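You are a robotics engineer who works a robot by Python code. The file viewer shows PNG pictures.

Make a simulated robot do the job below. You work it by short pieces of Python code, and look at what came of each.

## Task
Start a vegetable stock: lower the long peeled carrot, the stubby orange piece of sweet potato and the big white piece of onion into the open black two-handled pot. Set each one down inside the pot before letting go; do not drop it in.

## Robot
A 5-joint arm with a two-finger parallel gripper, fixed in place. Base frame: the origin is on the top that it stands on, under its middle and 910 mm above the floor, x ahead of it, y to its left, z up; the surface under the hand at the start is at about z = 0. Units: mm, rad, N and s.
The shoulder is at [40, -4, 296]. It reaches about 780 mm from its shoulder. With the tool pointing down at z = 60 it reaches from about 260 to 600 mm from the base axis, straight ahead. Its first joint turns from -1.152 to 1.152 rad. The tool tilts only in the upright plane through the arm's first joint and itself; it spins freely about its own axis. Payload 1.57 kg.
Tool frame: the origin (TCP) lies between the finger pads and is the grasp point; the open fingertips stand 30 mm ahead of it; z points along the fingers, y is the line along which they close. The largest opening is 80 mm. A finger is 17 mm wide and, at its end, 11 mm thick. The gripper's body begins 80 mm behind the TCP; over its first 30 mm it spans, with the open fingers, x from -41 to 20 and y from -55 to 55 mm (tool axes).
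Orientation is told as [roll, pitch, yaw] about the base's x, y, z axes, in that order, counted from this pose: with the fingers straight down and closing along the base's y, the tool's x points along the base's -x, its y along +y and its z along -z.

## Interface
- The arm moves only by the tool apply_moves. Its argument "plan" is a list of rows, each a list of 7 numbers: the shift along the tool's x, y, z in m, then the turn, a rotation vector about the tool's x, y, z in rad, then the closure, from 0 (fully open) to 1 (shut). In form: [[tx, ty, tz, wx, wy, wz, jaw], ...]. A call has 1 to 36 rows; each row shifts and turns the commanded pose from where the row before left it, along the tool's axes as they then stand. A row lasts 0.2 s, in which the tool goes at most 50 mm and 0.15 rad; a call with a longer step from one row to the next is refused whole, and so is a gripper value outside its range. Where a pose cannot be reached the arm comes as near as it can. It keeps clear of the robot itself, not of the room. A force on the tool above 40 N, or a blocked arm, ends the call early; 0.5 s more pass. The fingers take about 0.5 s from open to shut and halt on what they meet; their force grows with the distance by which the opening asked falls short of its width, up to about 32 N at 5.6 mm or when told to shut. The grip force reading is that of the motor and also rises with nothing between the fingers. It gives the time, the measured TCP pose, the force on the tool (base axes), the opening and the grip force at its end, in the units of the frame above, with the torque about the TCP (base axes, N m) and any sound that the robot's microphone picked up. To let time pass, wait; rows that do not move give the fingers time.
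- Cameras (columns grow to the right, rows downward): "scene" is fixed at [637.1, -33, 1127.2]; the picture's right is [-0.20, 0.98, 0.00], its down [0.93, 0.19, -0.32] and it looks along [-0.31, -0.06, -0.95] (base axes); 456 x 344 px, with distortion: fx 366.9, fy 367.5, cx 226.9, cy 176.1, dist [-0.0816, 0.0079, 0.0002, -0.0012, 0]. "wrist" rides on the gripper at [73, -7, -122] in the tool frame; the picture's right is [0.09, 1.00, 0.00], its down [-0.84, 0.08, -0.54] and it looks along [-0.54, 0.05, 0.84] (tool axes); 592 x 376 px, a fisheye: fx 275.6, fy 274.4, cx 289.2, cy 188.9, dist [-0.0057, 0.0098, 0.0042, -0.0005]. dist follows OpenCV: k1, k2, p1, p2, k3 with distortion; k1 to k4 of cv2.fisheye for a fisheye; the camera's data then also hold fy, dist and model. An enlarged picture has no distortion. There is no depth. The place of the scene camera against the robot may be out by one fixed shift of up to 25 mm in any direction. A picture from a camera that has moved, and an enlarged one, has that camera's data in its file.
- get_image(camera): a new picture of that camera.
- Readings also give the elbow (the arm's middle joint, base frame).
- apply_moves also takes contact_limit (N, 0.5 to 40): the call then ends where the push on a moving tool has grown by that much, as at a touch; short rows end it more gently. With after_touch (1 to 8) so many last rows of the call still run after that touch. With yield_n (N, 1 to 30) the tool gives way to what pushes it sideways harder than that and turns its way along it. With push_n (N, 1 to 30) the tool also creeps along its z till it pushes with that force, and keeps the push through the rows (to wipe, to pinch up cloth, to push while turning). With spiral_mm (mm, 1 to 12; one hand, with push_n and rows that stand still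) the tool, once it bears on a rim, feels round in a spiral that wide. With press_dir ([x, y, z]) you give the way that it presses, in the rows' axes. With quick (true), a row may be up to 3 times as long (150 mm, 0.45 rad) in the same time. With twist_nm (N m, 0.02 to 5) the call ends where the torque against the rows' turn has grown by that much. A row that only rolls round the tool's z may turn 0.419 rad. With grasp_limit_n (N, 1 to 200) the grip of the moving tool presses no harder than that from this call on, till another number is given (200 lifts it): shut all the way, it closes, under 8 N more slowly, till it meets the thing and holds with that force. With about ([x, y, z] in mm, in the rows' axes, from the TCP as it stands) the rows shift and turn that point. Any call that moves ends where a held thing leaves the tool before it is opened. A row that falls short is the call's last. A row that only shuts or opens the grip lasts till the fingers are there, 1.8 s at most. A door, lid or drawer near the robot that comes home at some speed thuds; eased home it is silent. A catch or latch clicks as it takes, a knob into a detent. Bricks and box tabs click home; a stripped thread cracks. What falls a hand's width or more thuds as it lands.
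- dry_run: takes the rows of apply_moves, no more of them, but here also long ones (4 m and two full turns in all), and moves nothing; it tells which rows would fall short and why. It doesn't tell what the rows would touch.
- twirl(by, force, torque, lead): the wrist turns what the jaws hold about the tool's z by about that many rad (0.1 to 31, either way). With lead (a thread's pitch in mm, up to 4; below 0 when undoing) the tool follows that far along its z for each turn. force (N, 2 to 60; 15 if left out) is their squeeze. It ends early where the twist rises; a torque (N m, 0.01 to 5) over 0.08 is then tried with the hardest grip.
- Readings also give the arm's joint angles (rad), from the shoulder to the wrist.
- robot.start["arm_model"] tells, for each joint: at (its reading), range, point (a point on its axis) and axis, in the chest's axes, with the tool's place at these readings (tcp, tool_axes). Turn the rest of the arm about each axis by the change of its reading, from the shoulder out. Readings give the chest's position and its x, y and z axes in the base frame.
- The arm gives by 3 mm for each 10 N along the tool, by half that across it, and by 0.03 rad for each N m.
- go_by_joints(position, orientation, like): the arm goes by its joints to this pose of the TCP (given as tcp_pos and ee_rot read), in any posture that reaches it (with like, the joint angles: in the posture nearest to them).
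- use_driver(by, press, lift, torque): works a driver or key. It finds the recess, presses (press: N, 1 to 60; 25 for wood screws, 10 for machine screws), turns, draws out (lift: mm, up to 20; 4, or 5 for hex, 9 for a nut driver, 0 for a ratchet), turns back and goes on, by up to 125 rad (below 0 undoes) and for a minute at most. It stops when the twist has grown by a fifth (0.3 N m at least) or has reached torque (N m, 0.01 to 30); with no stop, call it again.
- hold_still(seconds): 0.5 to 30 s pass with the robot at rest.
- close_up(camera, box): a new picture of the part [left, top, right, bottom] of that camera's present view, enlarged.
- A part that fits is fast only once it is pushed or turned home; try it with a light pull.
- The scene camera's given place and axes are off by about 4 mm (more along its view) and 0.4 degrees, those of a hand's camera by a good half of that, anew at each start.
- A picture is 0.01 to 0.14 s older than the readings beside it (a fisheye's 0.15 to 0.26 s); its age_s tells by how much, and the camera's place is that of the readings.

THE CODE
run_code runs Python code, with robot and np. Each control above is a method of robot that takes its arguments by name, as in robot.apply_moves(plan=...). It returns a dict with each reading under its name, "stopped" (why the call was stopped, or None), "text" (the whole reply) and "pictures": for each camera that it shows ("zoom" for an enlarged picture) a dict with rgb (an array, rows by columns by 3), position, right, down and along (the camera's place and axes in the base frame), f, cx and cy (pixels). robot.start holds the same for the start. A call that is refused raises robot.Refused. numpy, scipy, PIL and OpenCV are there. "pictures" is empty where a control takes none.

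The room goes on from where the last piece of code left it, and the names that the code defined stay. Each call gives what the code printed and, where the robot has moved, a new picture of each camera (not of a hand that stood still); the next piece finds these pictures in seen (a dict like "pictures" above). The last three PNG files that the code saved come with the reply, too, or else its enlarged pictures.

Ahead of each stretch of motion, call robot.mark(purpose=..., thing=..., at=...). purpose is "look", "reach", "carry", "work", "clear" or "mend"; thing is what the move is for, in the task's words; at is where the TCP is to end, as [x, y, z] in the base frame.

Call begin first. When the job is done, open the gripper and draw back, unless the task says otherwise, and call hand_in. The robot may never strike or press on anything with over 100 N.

Request:
begin()

```text
The code runs in /workdir/runs/start0.
clock: 0.0
tcp_pos: [422.8, -48.6, 341.7]
ee_rot: [0.001, 0.0, 0.001]
ft_force: [-1.0, -0.3, 0.3]
moment: [0.06, -0.01, 0.02]
width: 80.1
grasp_force: 0.1
joint angles: [0.113, 0.232, 0.0, 1.363, 0.0, 1.546, -0.112]
elbow: [123.5, -12.9, 543.0]
chest position: [0.6, 0.3, 296.4]
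chest axes: [[1.0, -0.0002, 0.0], [0.0002, 1.0, 0.0], [0.0, 0.0, 1.0]]
at 0 s; pictures: scene, wrist
```

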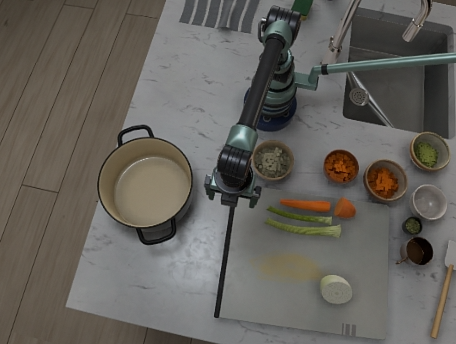

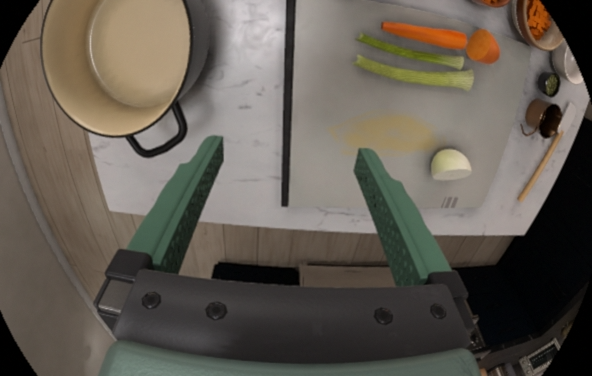

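```python
import cv2, json
from PIL import Image
s=robot.start
print(s.keys())
print(s['arm_model'])
for k,p in s['pictures'].items():
    print(k,{a:(b if a!='rgb' else b.shape) for a,b in p.items()})
def save(p,name,sc=1):
    im=Image.fromarray(p['rgb'] if isinstance(p,dict) else p)
    if sc!=1: im=im.resize((int(im.width*sc),int(im.height*sc)),Image.LANCZOS)
    im.save(name)
z1=robot.close_up(camera='scene',box=[255,180,375,250])
print(z1['text'])
z1=z1['pictures']['zoom']
print({a:(b if a!='rgb' else b.shape) for a,b in z1.items()})
z2=robot.close_up(camera='scene',box=[300,260,372,320])['pictures']['zoom']
z3=robot.close_up(camera='scene',box=[80,115,220,255])['pictures']['zoom']
save(z1,'a.png');save(z2,'b.png');save(z3,'c.png')
```

```text
dict_keys(['stopped', 'text', 'clock', 'tcp_pos', 'ee_rot', 'ft_force', 'moment', 'width', 'grasp_force', 'joint angles', 'elbow', 'chest position', 'chest axes', 'pictures', 'arm_model'])
{'at': [0.11275, 0.23213, 0.0, 1.36397, 0.0, 1.54549, -0.11257], 'range': [[-1.11701, 1.11701], [-1.46608, 2.05949], [0.0, 0.0], [0.03491, 2.56563], [0.0, 0.0], [-1.8675, 2.16421], [-3.00197, 3.00197]], 'point': [[0.0, 0.0, -106.0], [39.7, -4.5, 0.0], [57.4, -6.5, 75.2], [121.7, -13.8, 245.2], [218.4, -24.7, 266.6], [422.7, -47.8, 261.4], [422.7, -47.8, 201.4]], 'axis': [[0.0, 0.0, -1.0], [0.1124, 0.9937, 0.0], [0.0, 0.0, 0.0], [0.1124, 0.9937, 0.0], [0.0, 0.0, 0.0], [0.1124, 0.9937, 0.0], [0.0, 0.0, -1.0]], 'slides': [False, False, False, False, False, False, False], 'tcp': [422.7, -47.8, 46.4], 'tool_axes': [[-1.0, 0.0002, 0.0], [0.0002, 1.0, 0.0], [0.0, 0.0, -1.0]]}
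scene {'position': array([ 637.1,  -33. , 1127.2]), 'right': array([-0.2007,  0.9796,  0.    ]), 'down': array([ 0.9291,  0.1904, -0.317 ]), 'along': array([-0.3105, -0.0636, -0.9484]), 'f': 366.9, 'cx': 226.9, 'cy': 176.1, 'fy': 367.5, 'dist': array([-0.0816,  0.0079,  0.0002, -0.0012,  0.    ]), 'model': 'radial', 'age_s': 0.1, 'rgb': (344, 456, 3)}
wrist {'position': array([349.2, -55. , 462.7]), 'right': array([-9.210e-02,  9.958e-01, -2.000e-04]), 'down': array([0.8369, 0.0776, 0.5418]), 'along': array([ 0.5396,  0.0498, -0.8405]), 'f': 275.6, 'cx': 289.2, 'cy': 188.9, 'fy': 274.4, 'dist': array([-0.0057,  0.0098,  0.0042, -0.0005]), 'model': 'fisheye', 'age_s': 0.158, 'rgb': (376, 592, 3)}
3.71 times; it has an f, cx and cy of its own
{'position': array([ 637.1,  -33. , 1127.2]), 'right': array([-0.2007,  0.9796,  0.    ]), 'down': array([ 0.9291,  0.1904, -0.317 ]), 'along': array([-0.3105, -0.0636, -0.9484]), 'f': 1362.9, 'cx': -104.5, 'cy': 26.6, 'age_s': 0.1, 'rgb': (347, 456, 3)}
at 0 s; pictures: a.png, b.png, c.png
```

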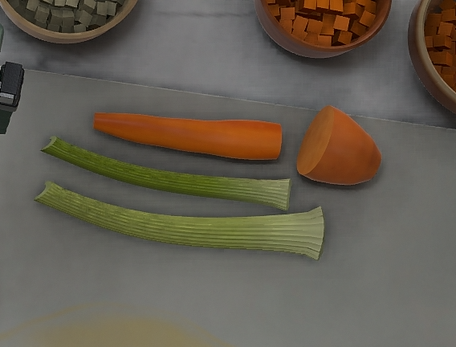

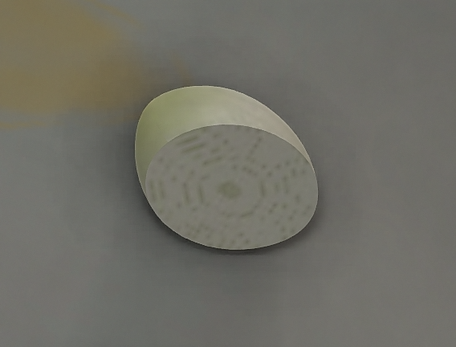

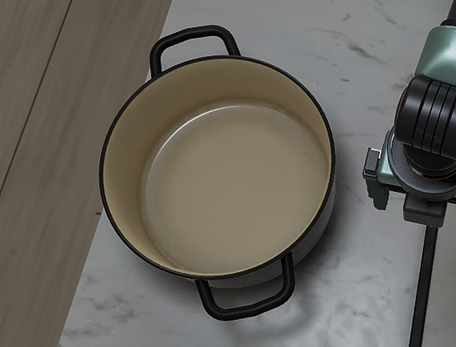

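```python
w1=robot.close_up(camera='wrist',box=[345,0,515,110])['pictures']['zoom']
w2=robot.close_up(camera='wrist',box=[405,130,495,200])['pictures']['zoom']
w3=robot.close_up(camera='wrist',box=[20,0,240,170])['pictures']['zoom']
for w in (w1,w2,w3): print({a:(b if a!='rgb' else b.shape) for a,b in w.items()})
save(w1,'a.png',1.5);save(w2,'b.png',1.5);save(w3,'c.png',1.5)
```

```text
{'position': array([349.2, -55. , 462.7]), 'right': array([-9.210e-02,  9.958e-01, -2.000e-04]), 'down': array([0.8369, 0.0776, 0.5418]), 'along': array([ 0.5396,  0.0498, -0.8405]), 'f': 514.7, 'cx': -108.9, 'cy': 667.4, 'age_s': 0.158, 'rgb': (592, 592, 3)}
{'position': array([349.2, -55. , 462.7]), 'right': array([-9.210e-02,  9.958e-01, -2.000e-04]), 'down': array([0.8369, 0.0776, 0.5418]), 'along': array([ 0.5396,  0.0498, -0.8405]), 'f': 1193.5, 'cx': -534.3, 'cy': 427.7, 'age_s': 0.158, 'rgb': (592, 592, 3)}
{'position': array([349.2, -55. , 462.7]), 'right': array([-9.210e-02,  9.958e-01, -2.000e-04]), 'down': array([0.8369, 0.0776, 0.5418]), 'along': array([ 0.5396,  0.0498, -0.8405]), 'f': 285.4, 'cx': 611.8, 'cy': 611.8, 'age_s': 0.158, 'rgb': (592, 592, 3)}
at 0 s; pictures: a.png, b.png, c.png
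```

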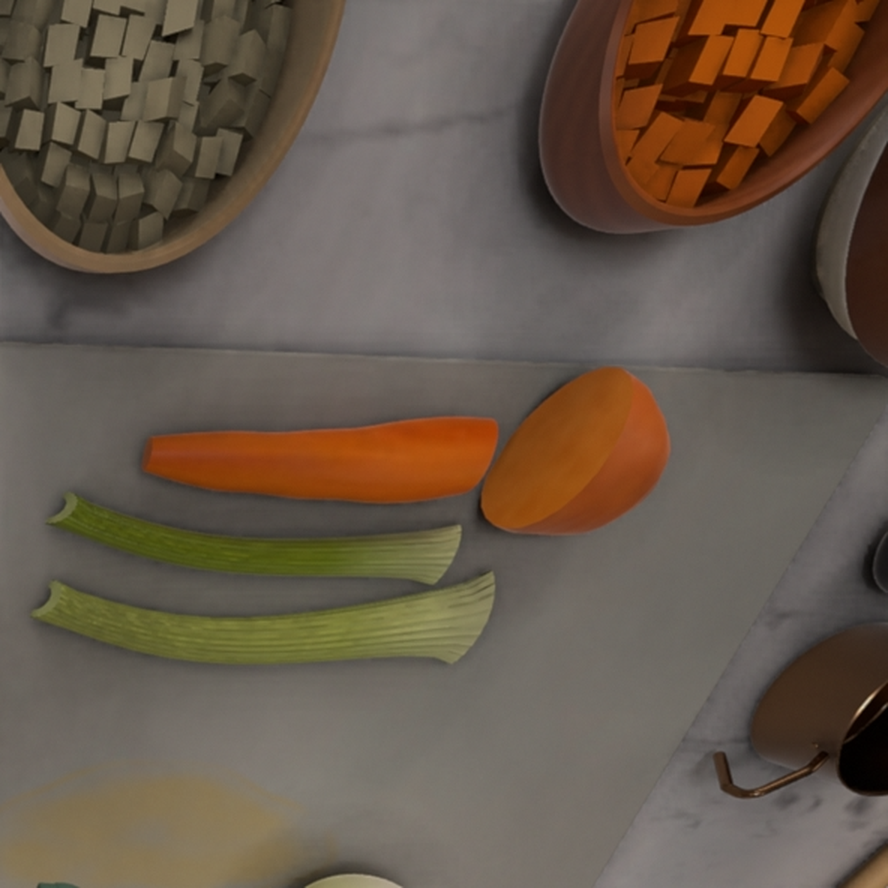

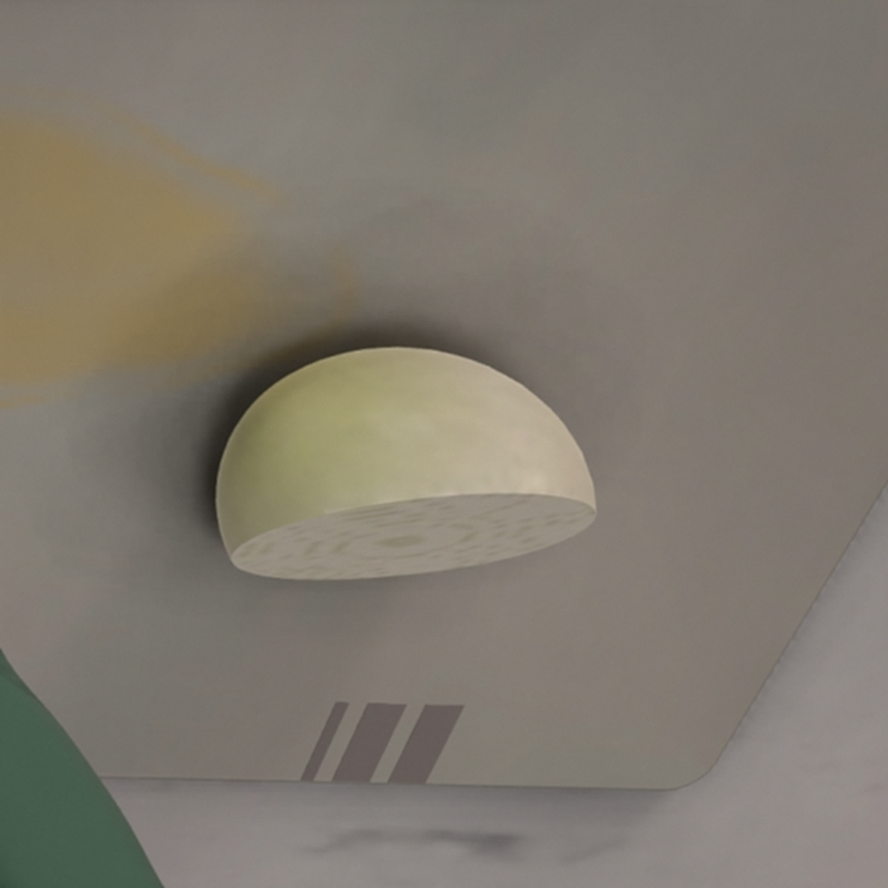

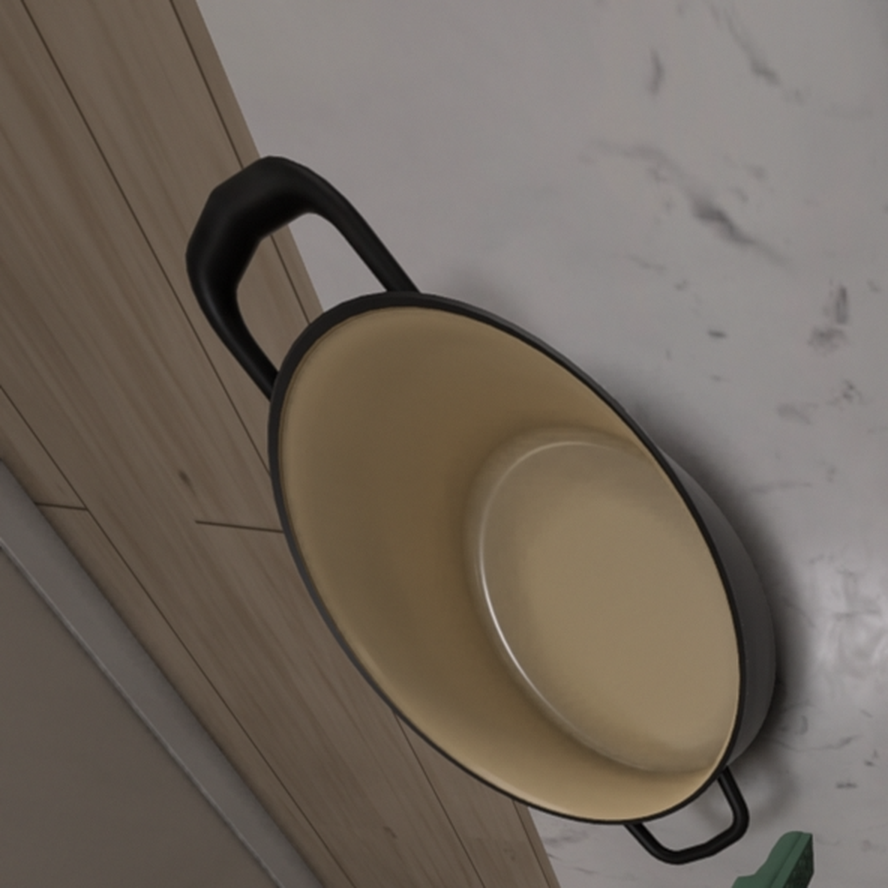

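```python
from scipy.spatial.transform import Rotation as Rot
from scipy.optimize import least_squares
def ray(p,u,v):
    f=p['f'];fy=p.get('fy',f)
    K=np.array([[f,0,p['cx']],[0,fy,p['cy']],[0,0,1.]])
    pt=np.array([[[u,v]]],float)
    if p.get('model')=='fisheye': x,y=cv2.fisheye.undistortPoints(pt,K,np.array(p['dist']))[0,0]
    elif 'dist' in p: x,y=cv2.undistortPoints(pt,K,np.array(p['dist']))[0,0]
    else: x,y=(u-p['cx'])/f,(v-p['cy'])/fy
    d=x*np.array(p['right'])+y*np.array(p['down'])+np.array(p['along'])
    return np.array(p['position'],float),d/np.linalg.norm(d)
def onz(p,u,v,z,off=0):
    o,d=ray(p,u,v);o=o+off
    return o+d*(z-o[2])/d[2]
def proj(p,P,off=0):
    P=np.atleast_2d(np.array(P,float))-(np.array(p['position'])+off)
    c=np.stack([P@p['right'],P@p['down'],P@p['along']],1)
    f=p['f'];fy=p.get('fy',f)
    K=np.array([[f,0,p['cx']],[0,fy,p['cy']],[0,0,1.]])
    if p.get('model')=='fisheye': return cv2.fisheye.projectPoints(c[None],np.zeros(3),np.zeros(3),K,np.array(p['dist']))[0][0]
    return cv2.projectPoints(c,np.zeros(3),np.zeros(3),K,np.array(p.get('dist',np.zeros(5))))[0][:,0]
def tri(rs):
    A=np.zeros((3,3));b=np.zeros(3)
    for o,d in rs:
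        M=np.eye(3)-np.outer(d,d);A+=M;b+=M@o
    P=np.linalg.solve(A,b)
    return P,[np.linalg.norm(np.cross(P-o,d)) for o,d in rs]
np.set_printoptions(precision=1,suppress=True)
S0=s['pictures']['scene'];W0=s['pictures']['wrist']
pairs={'carrot tip':((z1,95,121),(w1,148/1.5,455/1.5)),
'cel1 corner a':((z1,291,179),(w1,461/1.5,525/1.5)),
'cel1 corner b':((z1,287,210),(w1,434/1.5,584/1.5)),
'cel2 corner a':((z1,321,206),(w1,493/1.5,572/1.5)),
'cel2 corner b':((z1,318,260),(w1,452/1.5,664/1.5)),
'cel2 tip':((z1,35,199),(w1,32/1.5,614/1.5)),
'onion ctr':((z2,230,190),(w2,402/1.5,541/1.5)),
'board corner':((S0,217,316),(W0,285,206)),
'counter corner':((S0,66,306),(W0,108,210)),
'stripe':((S0,354,336),(w2,410/1.5,783/1.5)),
}
for k,(a,b) in pairs.items():
    P,e=tri([ray(*a),ray(*b)])
    print(k,P,np.array(e),onz(*a,0),onz(*b,0))
save(S0,'a.png',2.5);save(W0,'b.png',2)
```

```text
carrot tip [323.7  75.7  43. ] [7.1 7.1] [317.  75.   0.] [315.4  94.9   0. ]
cel1 corner a [335.3 240.7  26.7] [5.9 5.9] [333.7 244.2   0. ] [329.1 262.9   0. ]
cel1 corner b [360.7 241.5  24.3] [6.5 6.5] [360.6 243.9   0. ] [355.8 262.8   0. ]
cel2 corner a [352.7 267.4  25.9] [5.9 5.9] [351.5 271.3   0. ] [347.6 290.8   0. ]
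cel2 corner b [395.7 271.8  21.3] [6.7 6.7] [397.  273.5   0. ] [392.5 292.7   0. ]
cel2 tip [392.3  42.9  15.3] [8.8 8.8] [393.6  36.3   0. ] [389.4  54.4   0. ]
onion ctr [559.2 278.3  47.4] [8.4 8.4] [561.8 285.2   0. ] [578.  324.7  -0. ]
board corner [691.9 -41.5  -2. ] [9.3 9.3] [692.7 -50.7   0. ] [689.5 -32.4   0. ]
counter corner [ 765.7 -496.3  -19.2] [6. 6.] [ 760.6 -494.     0. ] [ 750.7 -472.6    0. ]
stripe [665.6 355.7   4.5] [8.9 8.9] [671.4 350.1   0. ] [664.3 368.2   0. ]
at 0 s; pictures: a.png, b.png
```

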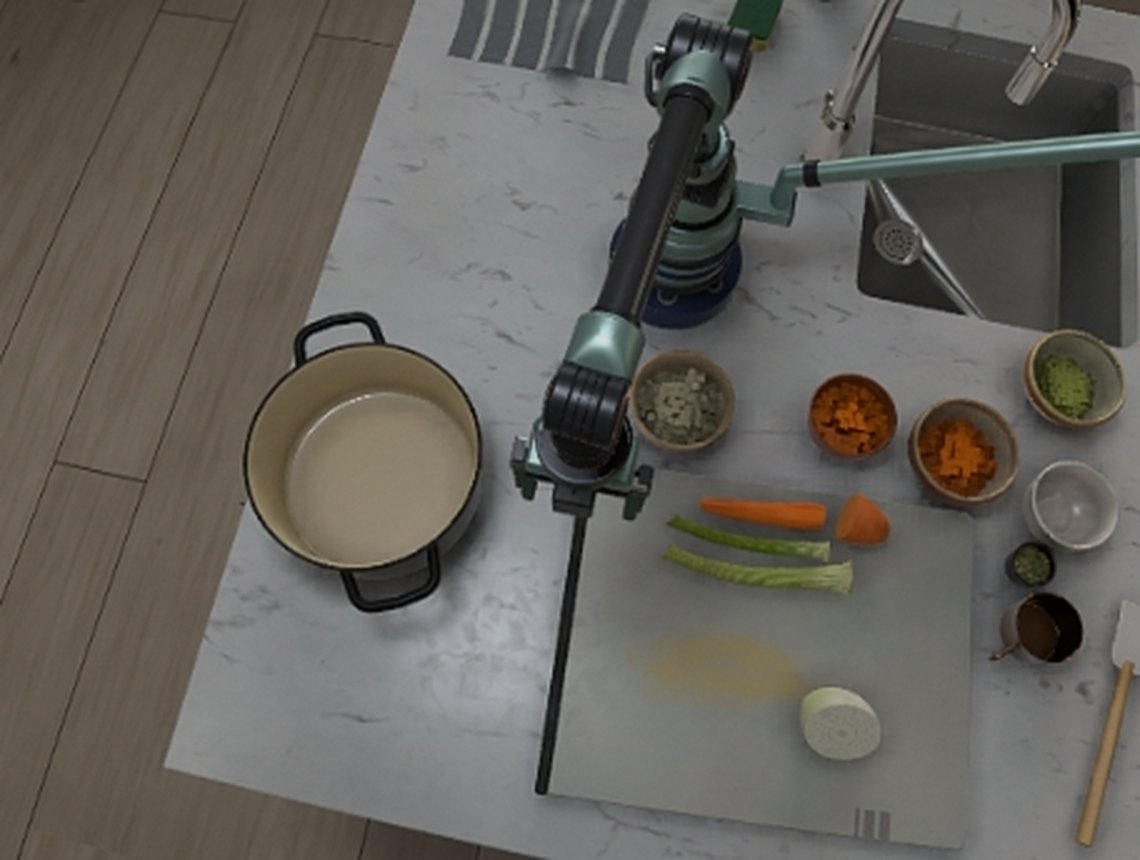

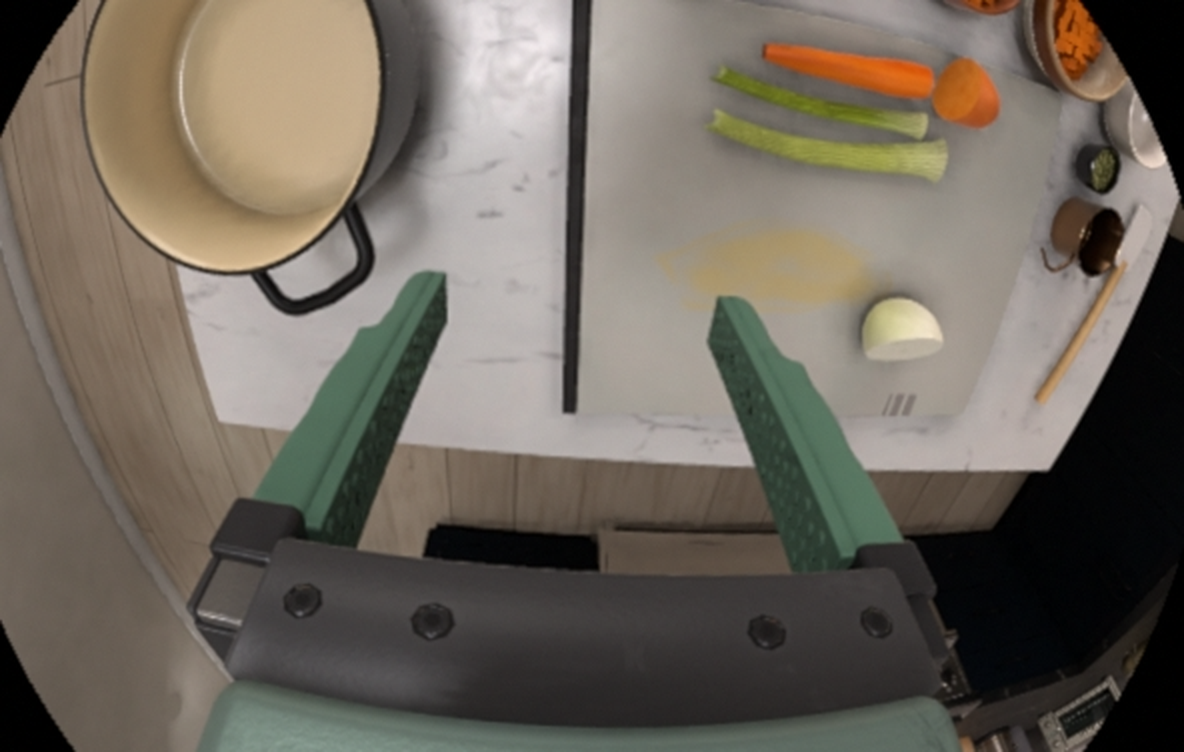

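```python
def res(off):
    r=[]
    for k,(a,b) in pairs.items():
        o,d=ray(*a);o2,d2=ray(*b)
        n=np.cross(d,d2);n/=np.linalg.norm(n)
        r.append((o+off-o2)@n)
        P,e=tri([(o+off,d),(o2,d2)])
        if k=='counter corner': r.append(P[2]*.5)
        if k=='stripe': r.append((P[2]-3)*.5)
    r+=list(off*0.05)
    return r
f=least_squares(res,np.zeros(3));OFF=f.x;print(OFF,f.fun)
for k,(a,b) in pairs.items():
    o,d=ray(*a)
    P,e=tri([(o+OFF,d),ray(*b)]);print(k,P,np.array(e))
rimS=[(z3,101,183),(z3,111,135),(z3,150,83),(z3,220,57),(z3,280,71),(z3,320,109),(z3,334,160),(z3,324,205),(z3,288,250),(z3,210,277),(z3,150,261),(z3,115,225)]
rimW=[(w3,u/1.5,v/1.5) for u,v in [(400,298),(320,325),(275,410),(283,520),(330,625),(400,712),(520,800),(620,821),(700,790),(741,690),(722,565),(660,455),(570,368),(480,315)]]
def res2(x):
    r=[]
    for a in rimS: r.append(np.linalg.norm(onz(*a,x[2],OFF)[:2]-x[:2])-x[3])
    for a in rimW: r.append(np.linalg.norm(onz(*a,x[2])[:2]-x[:2])-x[3])
    return r
f=least_squares(res2,[370,-300,130,130]);print(f.x,f.fun);POT=f.x
for a in [(z3,147,183),(z3,165,140),(z3,200,113),(z3,240,106),(z3,150,225)]: 
    print([ (np.linalg.norm(onz(*a,z,OFF)[:2]-POT[:2])).round() for z in (5,10,20)])
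for a in [(w3,u/1.5,v/1.5) for u,v in [(482,570),(520,670),(500,475),(570,440)]]: 
    print([ (np.linalg.norm(onz(*a,z)[:2]-POT[:2])).round() for z in (5,10,20)])
```

```text
[-8.4 17.8 -8.2] [-1.2 -0.1  0.2 -0.4  0.1 -0.5  0.7 -0.1 -0.1 -0.3  1.3  0.3 -0.4  0.9
 -0.4]
carrot tip [316.1  90.   16.5] [0.6 0.6]
cel1 corner a [329.4 258.3   6.9] [0.1 0.1]
cel1 corner b [355.8 258.    6.9] [0.1 0.1]
cel2 corner a [347.5 284.4   8.6] [0.2 0.2]
cel2 corner b [391.8 287.1   7.5] [0.1 0.1]
cel2 tip [388.7  52.9   7.2] [0.3 0.3]
onion ctr [556.6 288.6  43.6] [0.3 0.3]
board corner [683.5 -32.7   8.1] [0. 0.]
counter corner [ 751.3 -473.2   -0.7] [0.1 0.1]
stripe [662.2 364.4   3.6] [0.6 0.6]
[ 363.6 -309.   119.5  134.7] [ 1.8 -0.6  1.1  1.9  0.7  0.7  0.8  0.4 -0.5 -1.2 -0.4 -0.  -1.1 -0.9
 -0.6  0.3  0.4 -1.2  0.6 -0.   0.3 -0.6  1.2  0.3 -1.9 -1.6]
[np.float64(118.0), np.float64(116.0), np.float64(113.0)]
[np.float64(121.0), np.float64(119.0), np.float64(114.0)]
[np.float64(121.0), np.float64(119.0), np.float64(114.0)]
[np.float64(117.0), np.float64(115.0), np.float64(111.0)]
[np.float64(117.0), np.float64(116.0), np.float64(114.0)]
[np.float64(117.0), np.float64(113.0), np.float64(106.0)]
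[np.float64(119.0), np.float64(115.0), np.float64(107.0)]
[np.float64(117.0), np.float64(115.0), np.float64(109.0)]
[np.float64(116.0), np.float64(115.0), np.float64(112.0)]
at 0 s; pictures: none, as the robot has not moved
```

```python
z4=robot.close_up(camera='scene',box=[305,182,381,238])['pictures']['zoom']
z5=robot.close_up(camera='scene',box=[262,182,338,238])['pictures']['zoom']
w4=robot.close_up(camera='wrist',box=[445,15,515,80])['pictures']['zoom']
save(z4,'a.png',2);save(z5,'b.png',2);save(w4,'c.png',1.5)
```

```text
at 0 s; pictures: a.png, b.png, c.png
```

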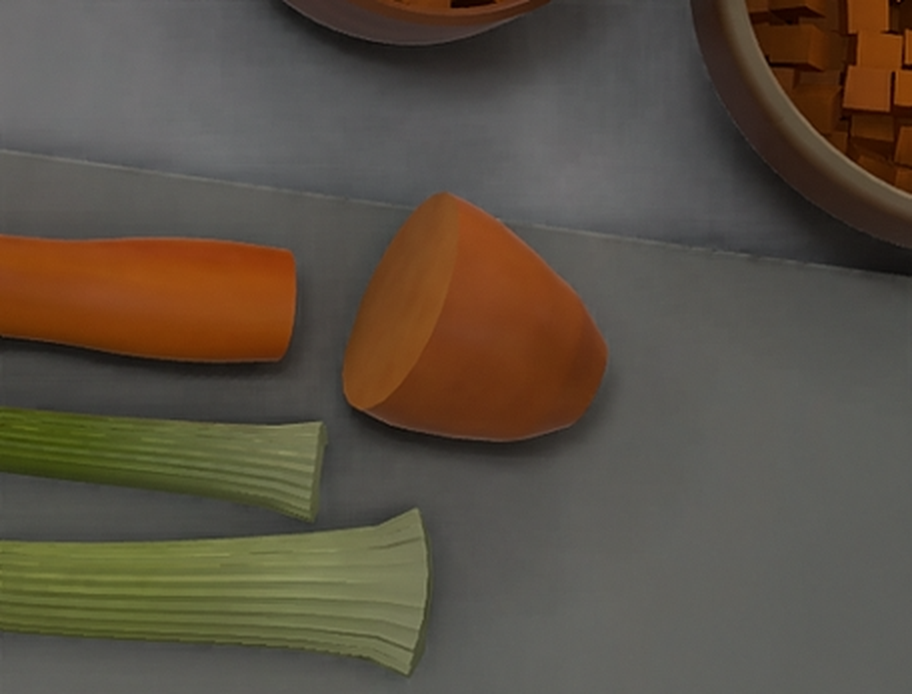

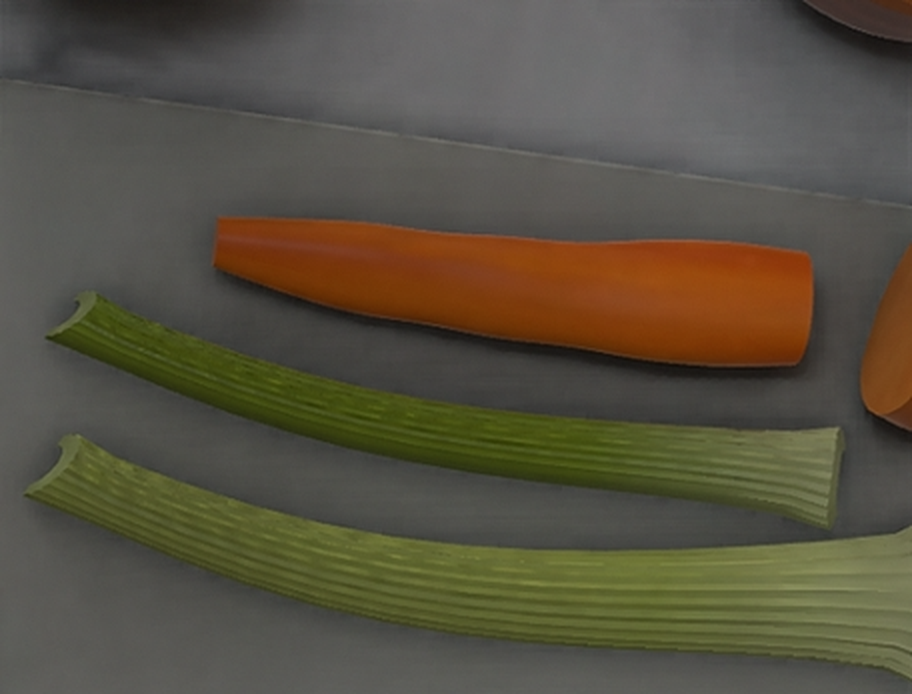

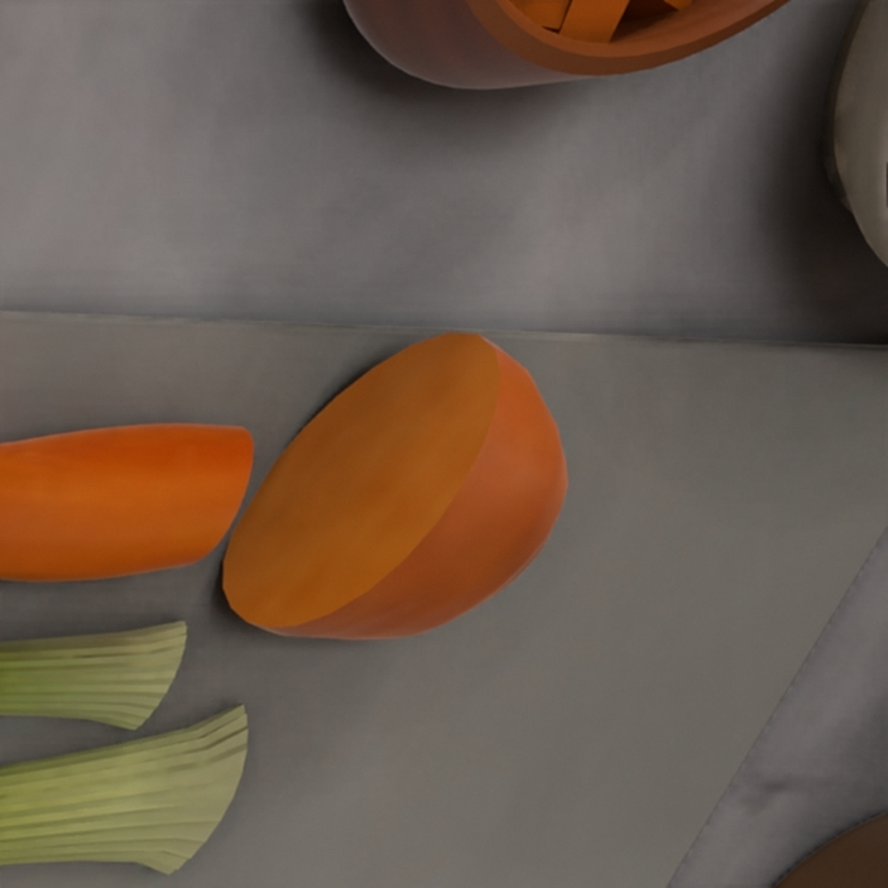

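```python
def fit_face(obs,x0):
    # x: centre(3), rotvec(3), a,b
    def r(x):
        R=Rot.from_rotvec(x[3:6]).as_matrix();n=R[:,2];out=[]
        t=np.linspace(0,2*np.pi,720)
        E=x[:3]+np.outer(np.cos(t)*x[6],R[:,0])+np.outer(np.sin(t)*x[7],R[:,1])
        for p,off,pts in obs:
            uv=proj(p,E,off);sc=np.linalg.norm(x[:3]-p['position'])/p['f']
            A=uv[:-1];B=uv[1:];D=B-A
            for q in pts:
                tt=np.clip(((q-A)*D).sum(1)/(D*D).sum(1),0,1)
                out.append(np.min(np.linalg.norm(A+tt[:,None]*D-q,axis=1))*sc)
        return out
    f=least_squares(r,x0,x_scale=[1,1,1,.03,.03,.03,1,1]);R=Rot.from_rotvec(f.x[3:6]).as_matrix()
    print('c',f.x[:3],'ab',f.x[6:],'rms',np.sqrt(np.mean(f.fun**2)));print(np.round(R.T,2).tolist());return f.x
def rv(n):
    n=np.array(n,float);n/=np.linalg.norm(n);a=np.cross([0,0,1],n);return a/np.linalg.norm(a)*np.arccos(n[2])
spS=np.array([(443,193),(458,215),(452,275),(430,335),(400,382),(362,410),(345,392),(347,350),(372,285),(408,222)])/2
spW=np.array([(465,334),(497,360),(492,420),(450,505),(385,577),(320,616),(270,628),(235,610),(224,565),(255,495),(320,412),(400,353)])/1.5
SP=fit_face([(z4,OFF,spS),(w4,0,spW)],np.r_[300,275,30,rv([0,-1,.4]),30,27])
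onS=np.array([(146,185),(160,150),(195,129),(230,124),(270,133),(305,158),(318,190),(305,226),(275,245),(240,250),(195,241),(160,215)])
onW=np.array([(232,560),(270,531),(340,510),(430,496),(520,493),(580,500),(595,512),(560,536),(480,561),(400,575),(320,580),(260,575)])/1.5
ON=fit_face([(z2,OFF,onS),(w2,0,onW)],np.r_[556,288,43,rv([.7,0,.7]),43,40])
print('carrot')
for (a,b,z) in [((218,218),(214,266),11),((350,221),(345,312),14),((500,237),(495,338),16),((580,242),(575,348),17),((680,240),(675,365),18),((808,253),(800,364),18)]:
    A=onz(z5,a[0]/2,a[1]/2,z,OFF);B=onz(z5,b[0]/2,b[1]/2,z,OFF);print(A,B,(A+B)/2,np.linalg.norm(A-B))
print('wrist')
for (a,b,z) in [((150,437),(146,472),11),((240,432),(230,492),14),((340,428),(320,500),16),((440,417),(410,501),18),((497,421),(475,488),18)]:
    A=onz(w1,a[0]/1.5,a[1]/1.5,z);B=onz(w1,b[0]/1.5,b[1]/1.5,z);print(A,B,(A+B)/2,np.linalg.norm(A-B))
print('celery')
for a in [(300,372),(400,394),(500,409),(600,419),(700,427),(780,430)]: print(onz(z5,a[0]/2,a[1]/2,9,OFF))
print('sp outline')
for a in [(443,193),(510,228),(570,288),(607,350),(573,425),(500,441),(420,433),(360,410)]: print(onz(z4,a[0]/2,a[1]/2,28,OFF))
print('onion outline')
for a in [(135,145),(150,103),(195,86),(250,97),(295,135)]: print(onz(z2,*a,33,OFF))
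```

```text
c [299.4 268.6  30.3] ab [28.3 31.2] rms 0.5430359665574951
[[0.14, -0.18, -0.97], [0.97, -0.16, 0.17], [-0.19, -0.97, 0.15]]
c [555.6 289.6  43.8] ab [38.9 46.1] rms 0.340599920070722
[[0.68, -0.44, -0.59], [0.26, 0.89, -0.37], [0.68, 0.1, 0.72]]
carrot
[307.2  89.6  11. ] [320.3  90.6  11. ] [313.8  90.1  11. ] 13.131482356499124
[301.9 123.5  14. ] [326.5 125.8  14. ] [314.2 124.6  14. ] 24.68519240393111
[298.9 162.4  16. ] [326.1 164.8  16. ] [312.5 163.6  16. ] 27.27952305115391
[296.4 182.9  17. ] [324.9 185.3  17. ] [310.6 184.1  17. ] 28.583739846908387
[290.9 208.3  18. ] [324.4 211.1  18. ] [307.6 209.7  18. ] 33.64035466817494
[287.7 241.5  18. ] [317.6 242.8  18. ] [302.6 242.2  18. ] 30.011159732621252
wrist
[309.3  90.1  11. ] [322.8  92.5  11. ] [316.   91.3  11. ] 13.70937538579719
[303.8 130.6  14. ] [327.  134.5  14. ] [315.4 132.6  14. ] 23.54799568267394
[298.3 175.5  16. ] [326.3 178.4  16. ] [312.3 177.   16. ] 28.118437087791865
[290.3 218.6  18. ] [322.7 220.8  18. ] [306.5 219.7  18. ] 32.48236313835422
[289.3 245.5  18. ] [314.8 249.3  18. ] [302.1 247.4  18. ] 25.799708514869252
celery
[343.4 117.2   9. ]
[344.  143.7   9. ]
[342.7 169.7   9. ]
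[340.1 195.6   9. ]
[337.  221.4   9. ]
[333.6 241.8   9. ]
sp outline
[266.9 276.8  28. ]
[272.9 295.1  28. ]
[286.  312.2  28. ]
[300.8 323.2  28. ]
[322.6 316.3  28. ]
[330.6 298.1  28. ]
[332.7 277.5  28. ]
[329.7 261.6  28. ]
onion outline
[543.9 240.9  33. ]
[521.5 246.1  33. ]
[508.3 268.   33. ]
[508.  296.7  33. ]
[522.3 321.4  33. ]
at 0 s; pictures: none, as the robot has not moved
```

```python
from scipy.interpolate import CubicSpline, PchipInterpolator
R0=np.diag([-1.,1,-1])
def Rrpy(e): return Rot.from_euler('xyz',e).as_matrix()@R0
def Rpose(P,yaw,tilt=0.):
    az=np.arctan2(P[1],P[0]);t=np.array([-np.sin(az),np.cos(az),0])
    return Rot.from_rotvec(-t*tilt).as_matrix()@Rot.from_euler('z',yaw).as_matrix()@R0
last=s
cmd=np.array([422.8,-48.2,342.2,0,0,80.])  # x y z yaw tilt opening
def rows_from(states):
    rows=[]
    for a,b in zip(states[:-1],states[1:]):
        Ra=Rpose(a[:3],a[3],a[4]);Rb=Rpose(b[:3],b[3],b[4])
        rows.append([*(Ra.T@(b[:3]-a[:3])/1000),*Rot.from_matrix(Ra.T@Rb).as_rotvec(),float(np.clip(1-b[5]/80,0,1))])
    return [[float(v) for v in r] for r in rows]
def path(wps,step=44,astep=0.135,blend=60,start=None):
    W=[np.array(cmd if start is None else start,float)]+[np.array(w,float) for w in wps]
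    pts=[W[0]]
    for i in range(1,len(W)-1):
        a,b,c=W[i-1:i+2];la=np.linalg.norm((b-a)[:3]);lc=np.linalg.norm((c-b)[:3])
        p=b+(a-b)*min(.5,blend/la);q=b+(c-b)*min(.5,blend/lc)
        pts+=[pts[-1]+(p-pts[-1])*t for t in np.linspace(0,1,30)[1:]]
        pts+=[(1-t)**2*p+2*t*(1-t)*b+t*t*q for t in np.linspace(0,1,30)[1:]]
    pts+=[pts[-1]+(W[-1]-pts[-1])*t for t in np.linspace(0,1,30)[1:]]
    pts=np.array(pts);d=np.diff(pts,axis=0)
    Rs=[Rpose(p[:3],p[3],p[4]) for p in pts]
    da=np.array([Rot.from_matrix(a.T@b).magnitude() for a,b in zip(Rs[:-1],Rs[1:])])
    c=np.r_[0,np.cumsum(np.maximum(np.linalg.norm(d[:,:3],axis=1)/step,da/astep)+1e-9)]
    n=2
    while True:
        v=np.minimum(1,np.minimum(np.arange(1,n+1),np.arange(n,0,-1))/3.)
        if v.sum()>=c[-1]: break
        n+=1
    u=np.r_[0,np.cumsum(v)]/v.sum()*c[-1]
    return np.stack([np.interp(u,c,pts[:,j]) for j in range(6)],1)
def show(r): print({k:r[k] for k in ('stopped','clock','tcp_pos','ee_rot','ft_force','moment','width','grasp_force','joint angles')})
def go(states,**kw):
    global cmd,last
    last=robot.apply_moves(plan=rows_from(states),**kw);cmd=states[-1].copy()
    print(last['text']);return last
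st=path([[309,183,105,np.radians(96),0,42]])
print(len(st)-1,robot.dry_run(plan=rows_from(st))['text'])
robot.mark(purpose='reach',thing='long peeled carrot',at=[309,183,38])
go(st)
```

```text
15 every row is in reach
clock: 3.5
tcp_pos: [307.2, 182.9, 104.7]
ee_rot: [0.0, 0.001, 1.678]
ft_force: [-0.5, -1.0, -0.4]
moment: [0.02, 0.0, -0.01]
width: 41.6
grasp_force: 0.0
joint angles: [-0.536, 0.312, 0.0, 2.115, 0.0, 0.712, -1.141]
elbow: [121.8, 71.1, 532.7]
joints allow a turn about the tool's z of: [4.014, -1.745]
chest position: [0.6, 0.3, 296.4]
chest axes: [[1.0, 0.0, 0.0], [0.0, 1.0, 0.0], [0.0, 0.0, 1.0]]
at 4 s; pictures: scene, wrist
```

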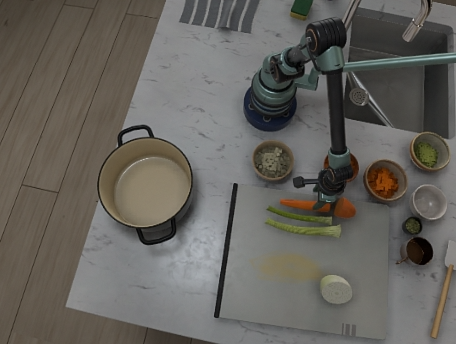

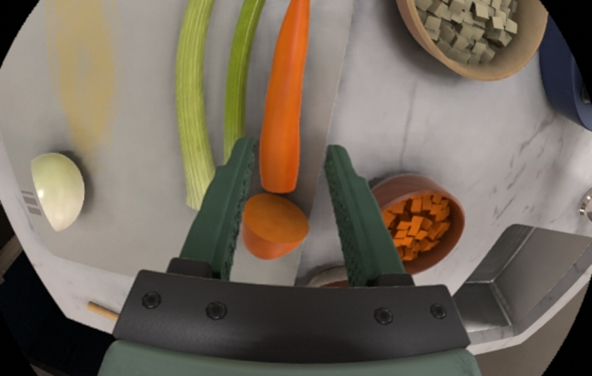

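```python
W1=seen['wrist'];print({a:b for a,b in W1.items() if a!='rgb'})
w5=robot.close_up(camera='wrist',box=[10,140,110,245])['pictures']['zoom']
w6=robot.close_up(camera='wrist',box=[225,175,325,275])['pictures']['zoom']
print({a:b for a,b in w5.items() if a!='rgb'})
im=W1['rgb'].astype(int)
for v in (40,60,80,100,120,135):
    row=im[v];o=np.where((row[:,0]-row[:,2]>70)&(row[:,0]-row[:,1]>45)&(np.arange(592)>240)&(np.arange(592)<330))[0]
    g=np.where((row[:,1]-row[:,2]>30)&(row[:,0]<row[:,1]+8)&(np.arange(592)>215)&(np.arange(592)<275))[0]
    print(v,onz(W1,o.min()-.5,v,17),onz(W1,o.max()+.5,v,17),'cel',onz(W1,g.max()+.5,v,8))
Rm=Rrpy(last['ee_rot']);P=np.array(last['tcp_pos'])
print(proj(W1,[P+Rm@[x,y,30] for y in(-20.8,20.8) for x in (8.5,-8.5)]))
save(w5,'a.png',1.5);save(w6,'b.png',1.5);save(W1['rgb'][:280,150:430],'c.png',3)
```

```text
{'position': array([321.4, 111.8, 226.3]), 'right': array([-1. , -0.2, -0. ]), 'down': array([-0.2,  0.8,  0.5]), 'along': array([-0.1,  0.5, -0.8]), 'f': 275.6, 'cx': 289.2, 'cy': 188.9, 'fy': 274.4, 'dist': array([-0.,  0.,  0., -0.]), 'model': 'fisheye', 'age_s': 0.175}
{'position': array([321.4, 111.8, 226.3]), 'right': array([-1. , -0.2, -0. ]), 'down': array([-0.2,  0.8,  0.5]), 'along': array([-0.1,  0.5, -0.8]), 'f': 696.2, 'cx': 1121.5, 'cy': 280.9, 'age_s': 0.175}
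40 [329.4 119.9  17. ] [307.4 115.4  17. ] cel [347.7 123.3   8. ]
60 [329.4 135.6  17. ] [305.6 130.8  17. ] cel [348.1 139.7   8. ]
80 [329.6 151.5  17. ] [304.5 146.5  17. ] cel [347.2 156.1   8. ]
100 [329.1 167.7  17. ] [301.8 162.3  17. ] cel [346.3 173.    8. ]
120 [328.7 184.5  17. ] [299.8 178.9  17. ] cel [343.9 190.3   8. ]
135 [328.2 197.7  17. ] [297.1 191.6  17. ] cel [343. 204.   8.]
[[255.8 138.4]
 [254.9 163.4]
 [325.1 144.2]
 [321.1 168.7]]
at 4 s; pictures: a.png, b.png, c.png
```

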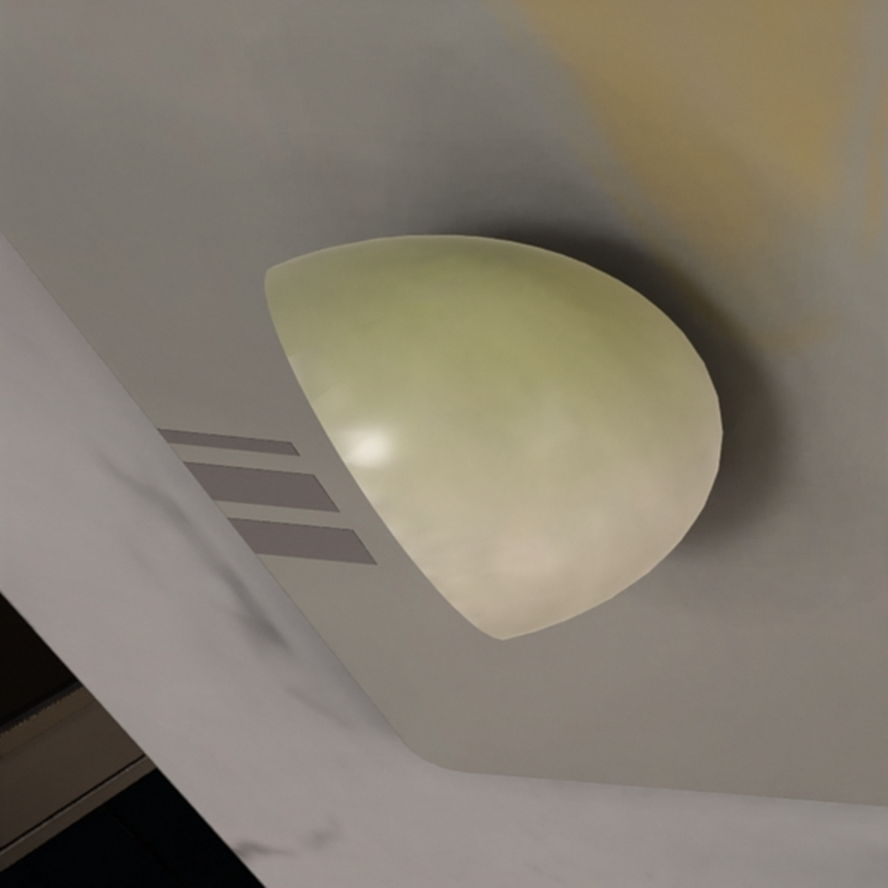

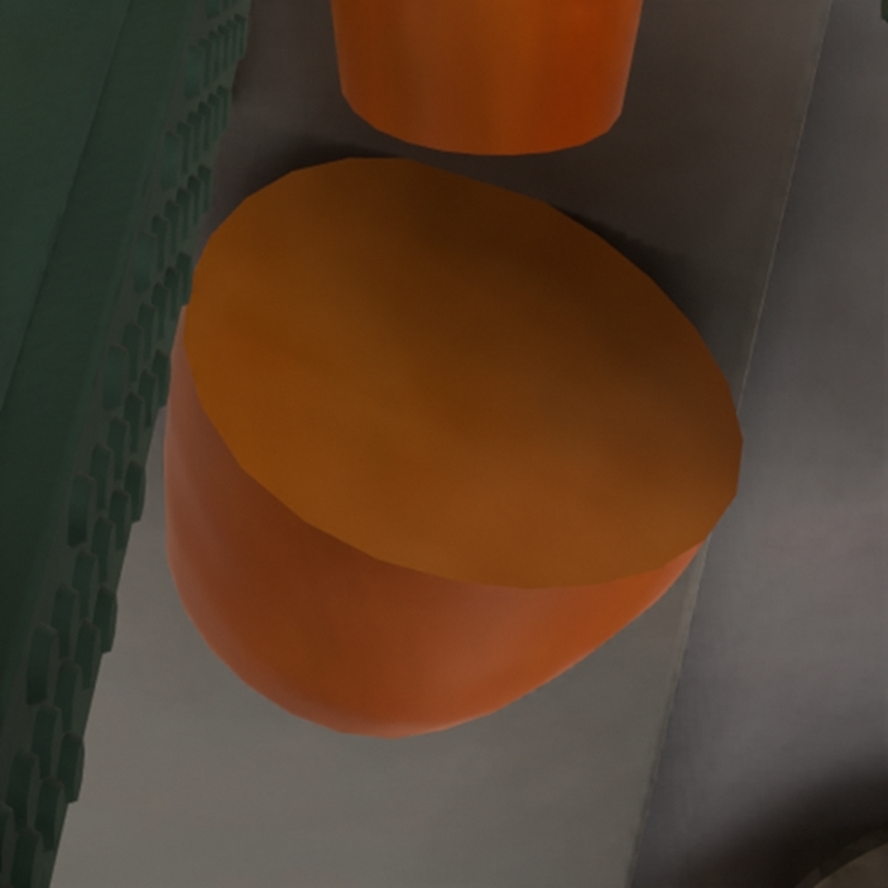

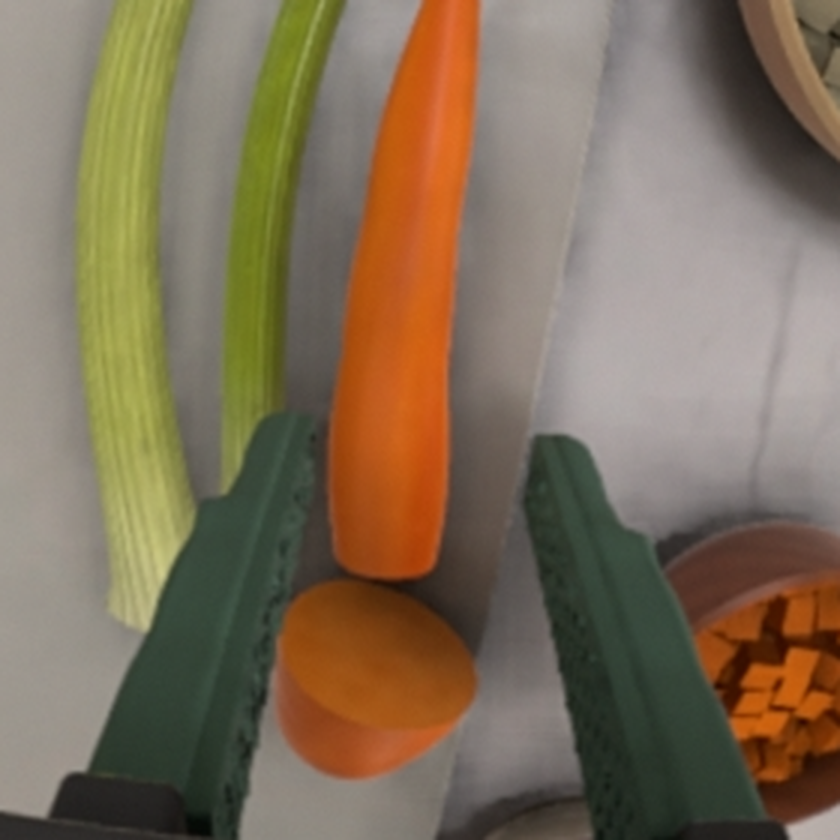

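```python
cmd[:3]=[307.6,183,104.9]
st=path([[312.8,184,70,np.radians(96),0,38],[312.8,184,38.5,np.radians(96),0,38]],step=20,blend=20)
go(st)
robot.apply_moves(plan=[[0,0,0,0,0,0,1.0]],grasp_limit_n=20)['text']
cmd[5]=0
r=robot.get_image(camera='wrist');print(r['text'])
```

```text
clock: 5.0
tcp_pos: [314.6, 184.1, 40.5]
ee_rot: [0.0, 0.001, 1.678]
ft_force: [-0.4, 1.4, 1.8]
moment: [-0.02, 0.03, -0.03]
width: 38.6
grasp_force: 0.0
joint angles: [-0.531, 0.539, 0.0, 2.079, 0.0, 0.524, -1.145]
elbow: [167.2, 95.8, 506.2]
joints allow a turn about the tool's z of: [4.014, -1.745]
chest position: [0.6, 0.3, 296.4]
chest axes: [[1.0, 0.0, 0.0], [0.0, 1.0, 0.0], [0.0, 0.0, 1.0]]
taken
at 6 s; pictures: scene, wrist
```

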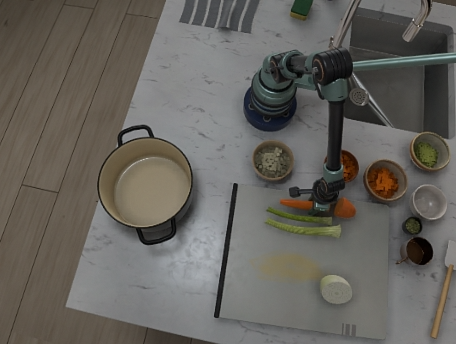

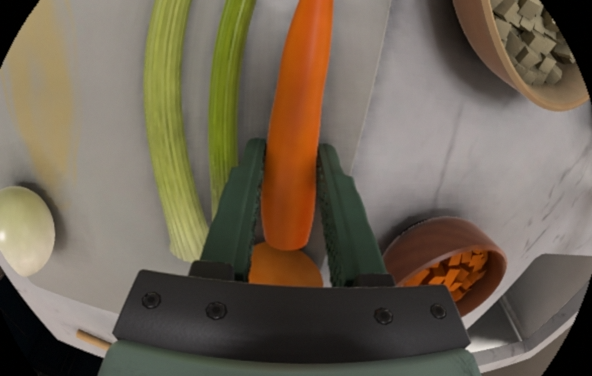

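```python
W2=seen['wrist']
last=robot.hold_still(seconds=0.5);print(last['text'])
w7=robot.close_up(camera='wrist',box=[0,175,90,285])['pictures']['zoom']
w8=robot.close_up(camera='wrist',box=[220,100,360,260])['pictures']['zoom']
save(w7,'a.png',1.5);save(w8,'b.png',1.5)
im=W2['rgb'].astype(int)
for v in (40,60,80,100,120,135):
    row=im[v];o=np.where((row[:,0]-row[:,2]>60)&(row[:,0]-row[:,1]>40)&(np.arange(592)>240)&(np.arange(592)<350))[0]
    print(v,onz(W2,o.min()-.5,v,17),onz(W2,o.max()+.5,v,17))
```

```text
clock: 6.6
tcp_pos: [314.6, 183.9, 40.5]
ee_rot: [0.001, 0.001, 1.674]
ft_force: [-1.0, -0.9, 3.7]
mean force: [-0.58, -0.3, 3.86]
moment: [-0.01, 0.02, 0.01]
width: 28.3
grasp_force: 18.6
joint angles: [-0.531, 0.539, 0.0, 2.079, 0.0, 0.524, -1.143]
elbow: [167.1, 96.0, 505.5]
chest position: [0.6, 0.3, 296.4]
chest axes: [[1.0, 0.0, 0.0], [0.0, 1.0, 0.0], [0.0, 0.0, 1.0]]
40 [328.2 117.4  17. ] [305.4 112.3  17. ]
60 [328.2 128.1  17. ] [304.5 123.   17. ]
80 [327.7 138.8  17. ] [303.6 133.7  17. ]
100 [327.8 149.9  17. ] [302.6 144.7  17. ]
120 [328.  161.4  17. ] [300.9 156.   17. ]
135 [327.6 170.4  17. ] [299.4 164.7  17. ]
at 7 s; pictures: scene, wrist, a.png, b.png
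```

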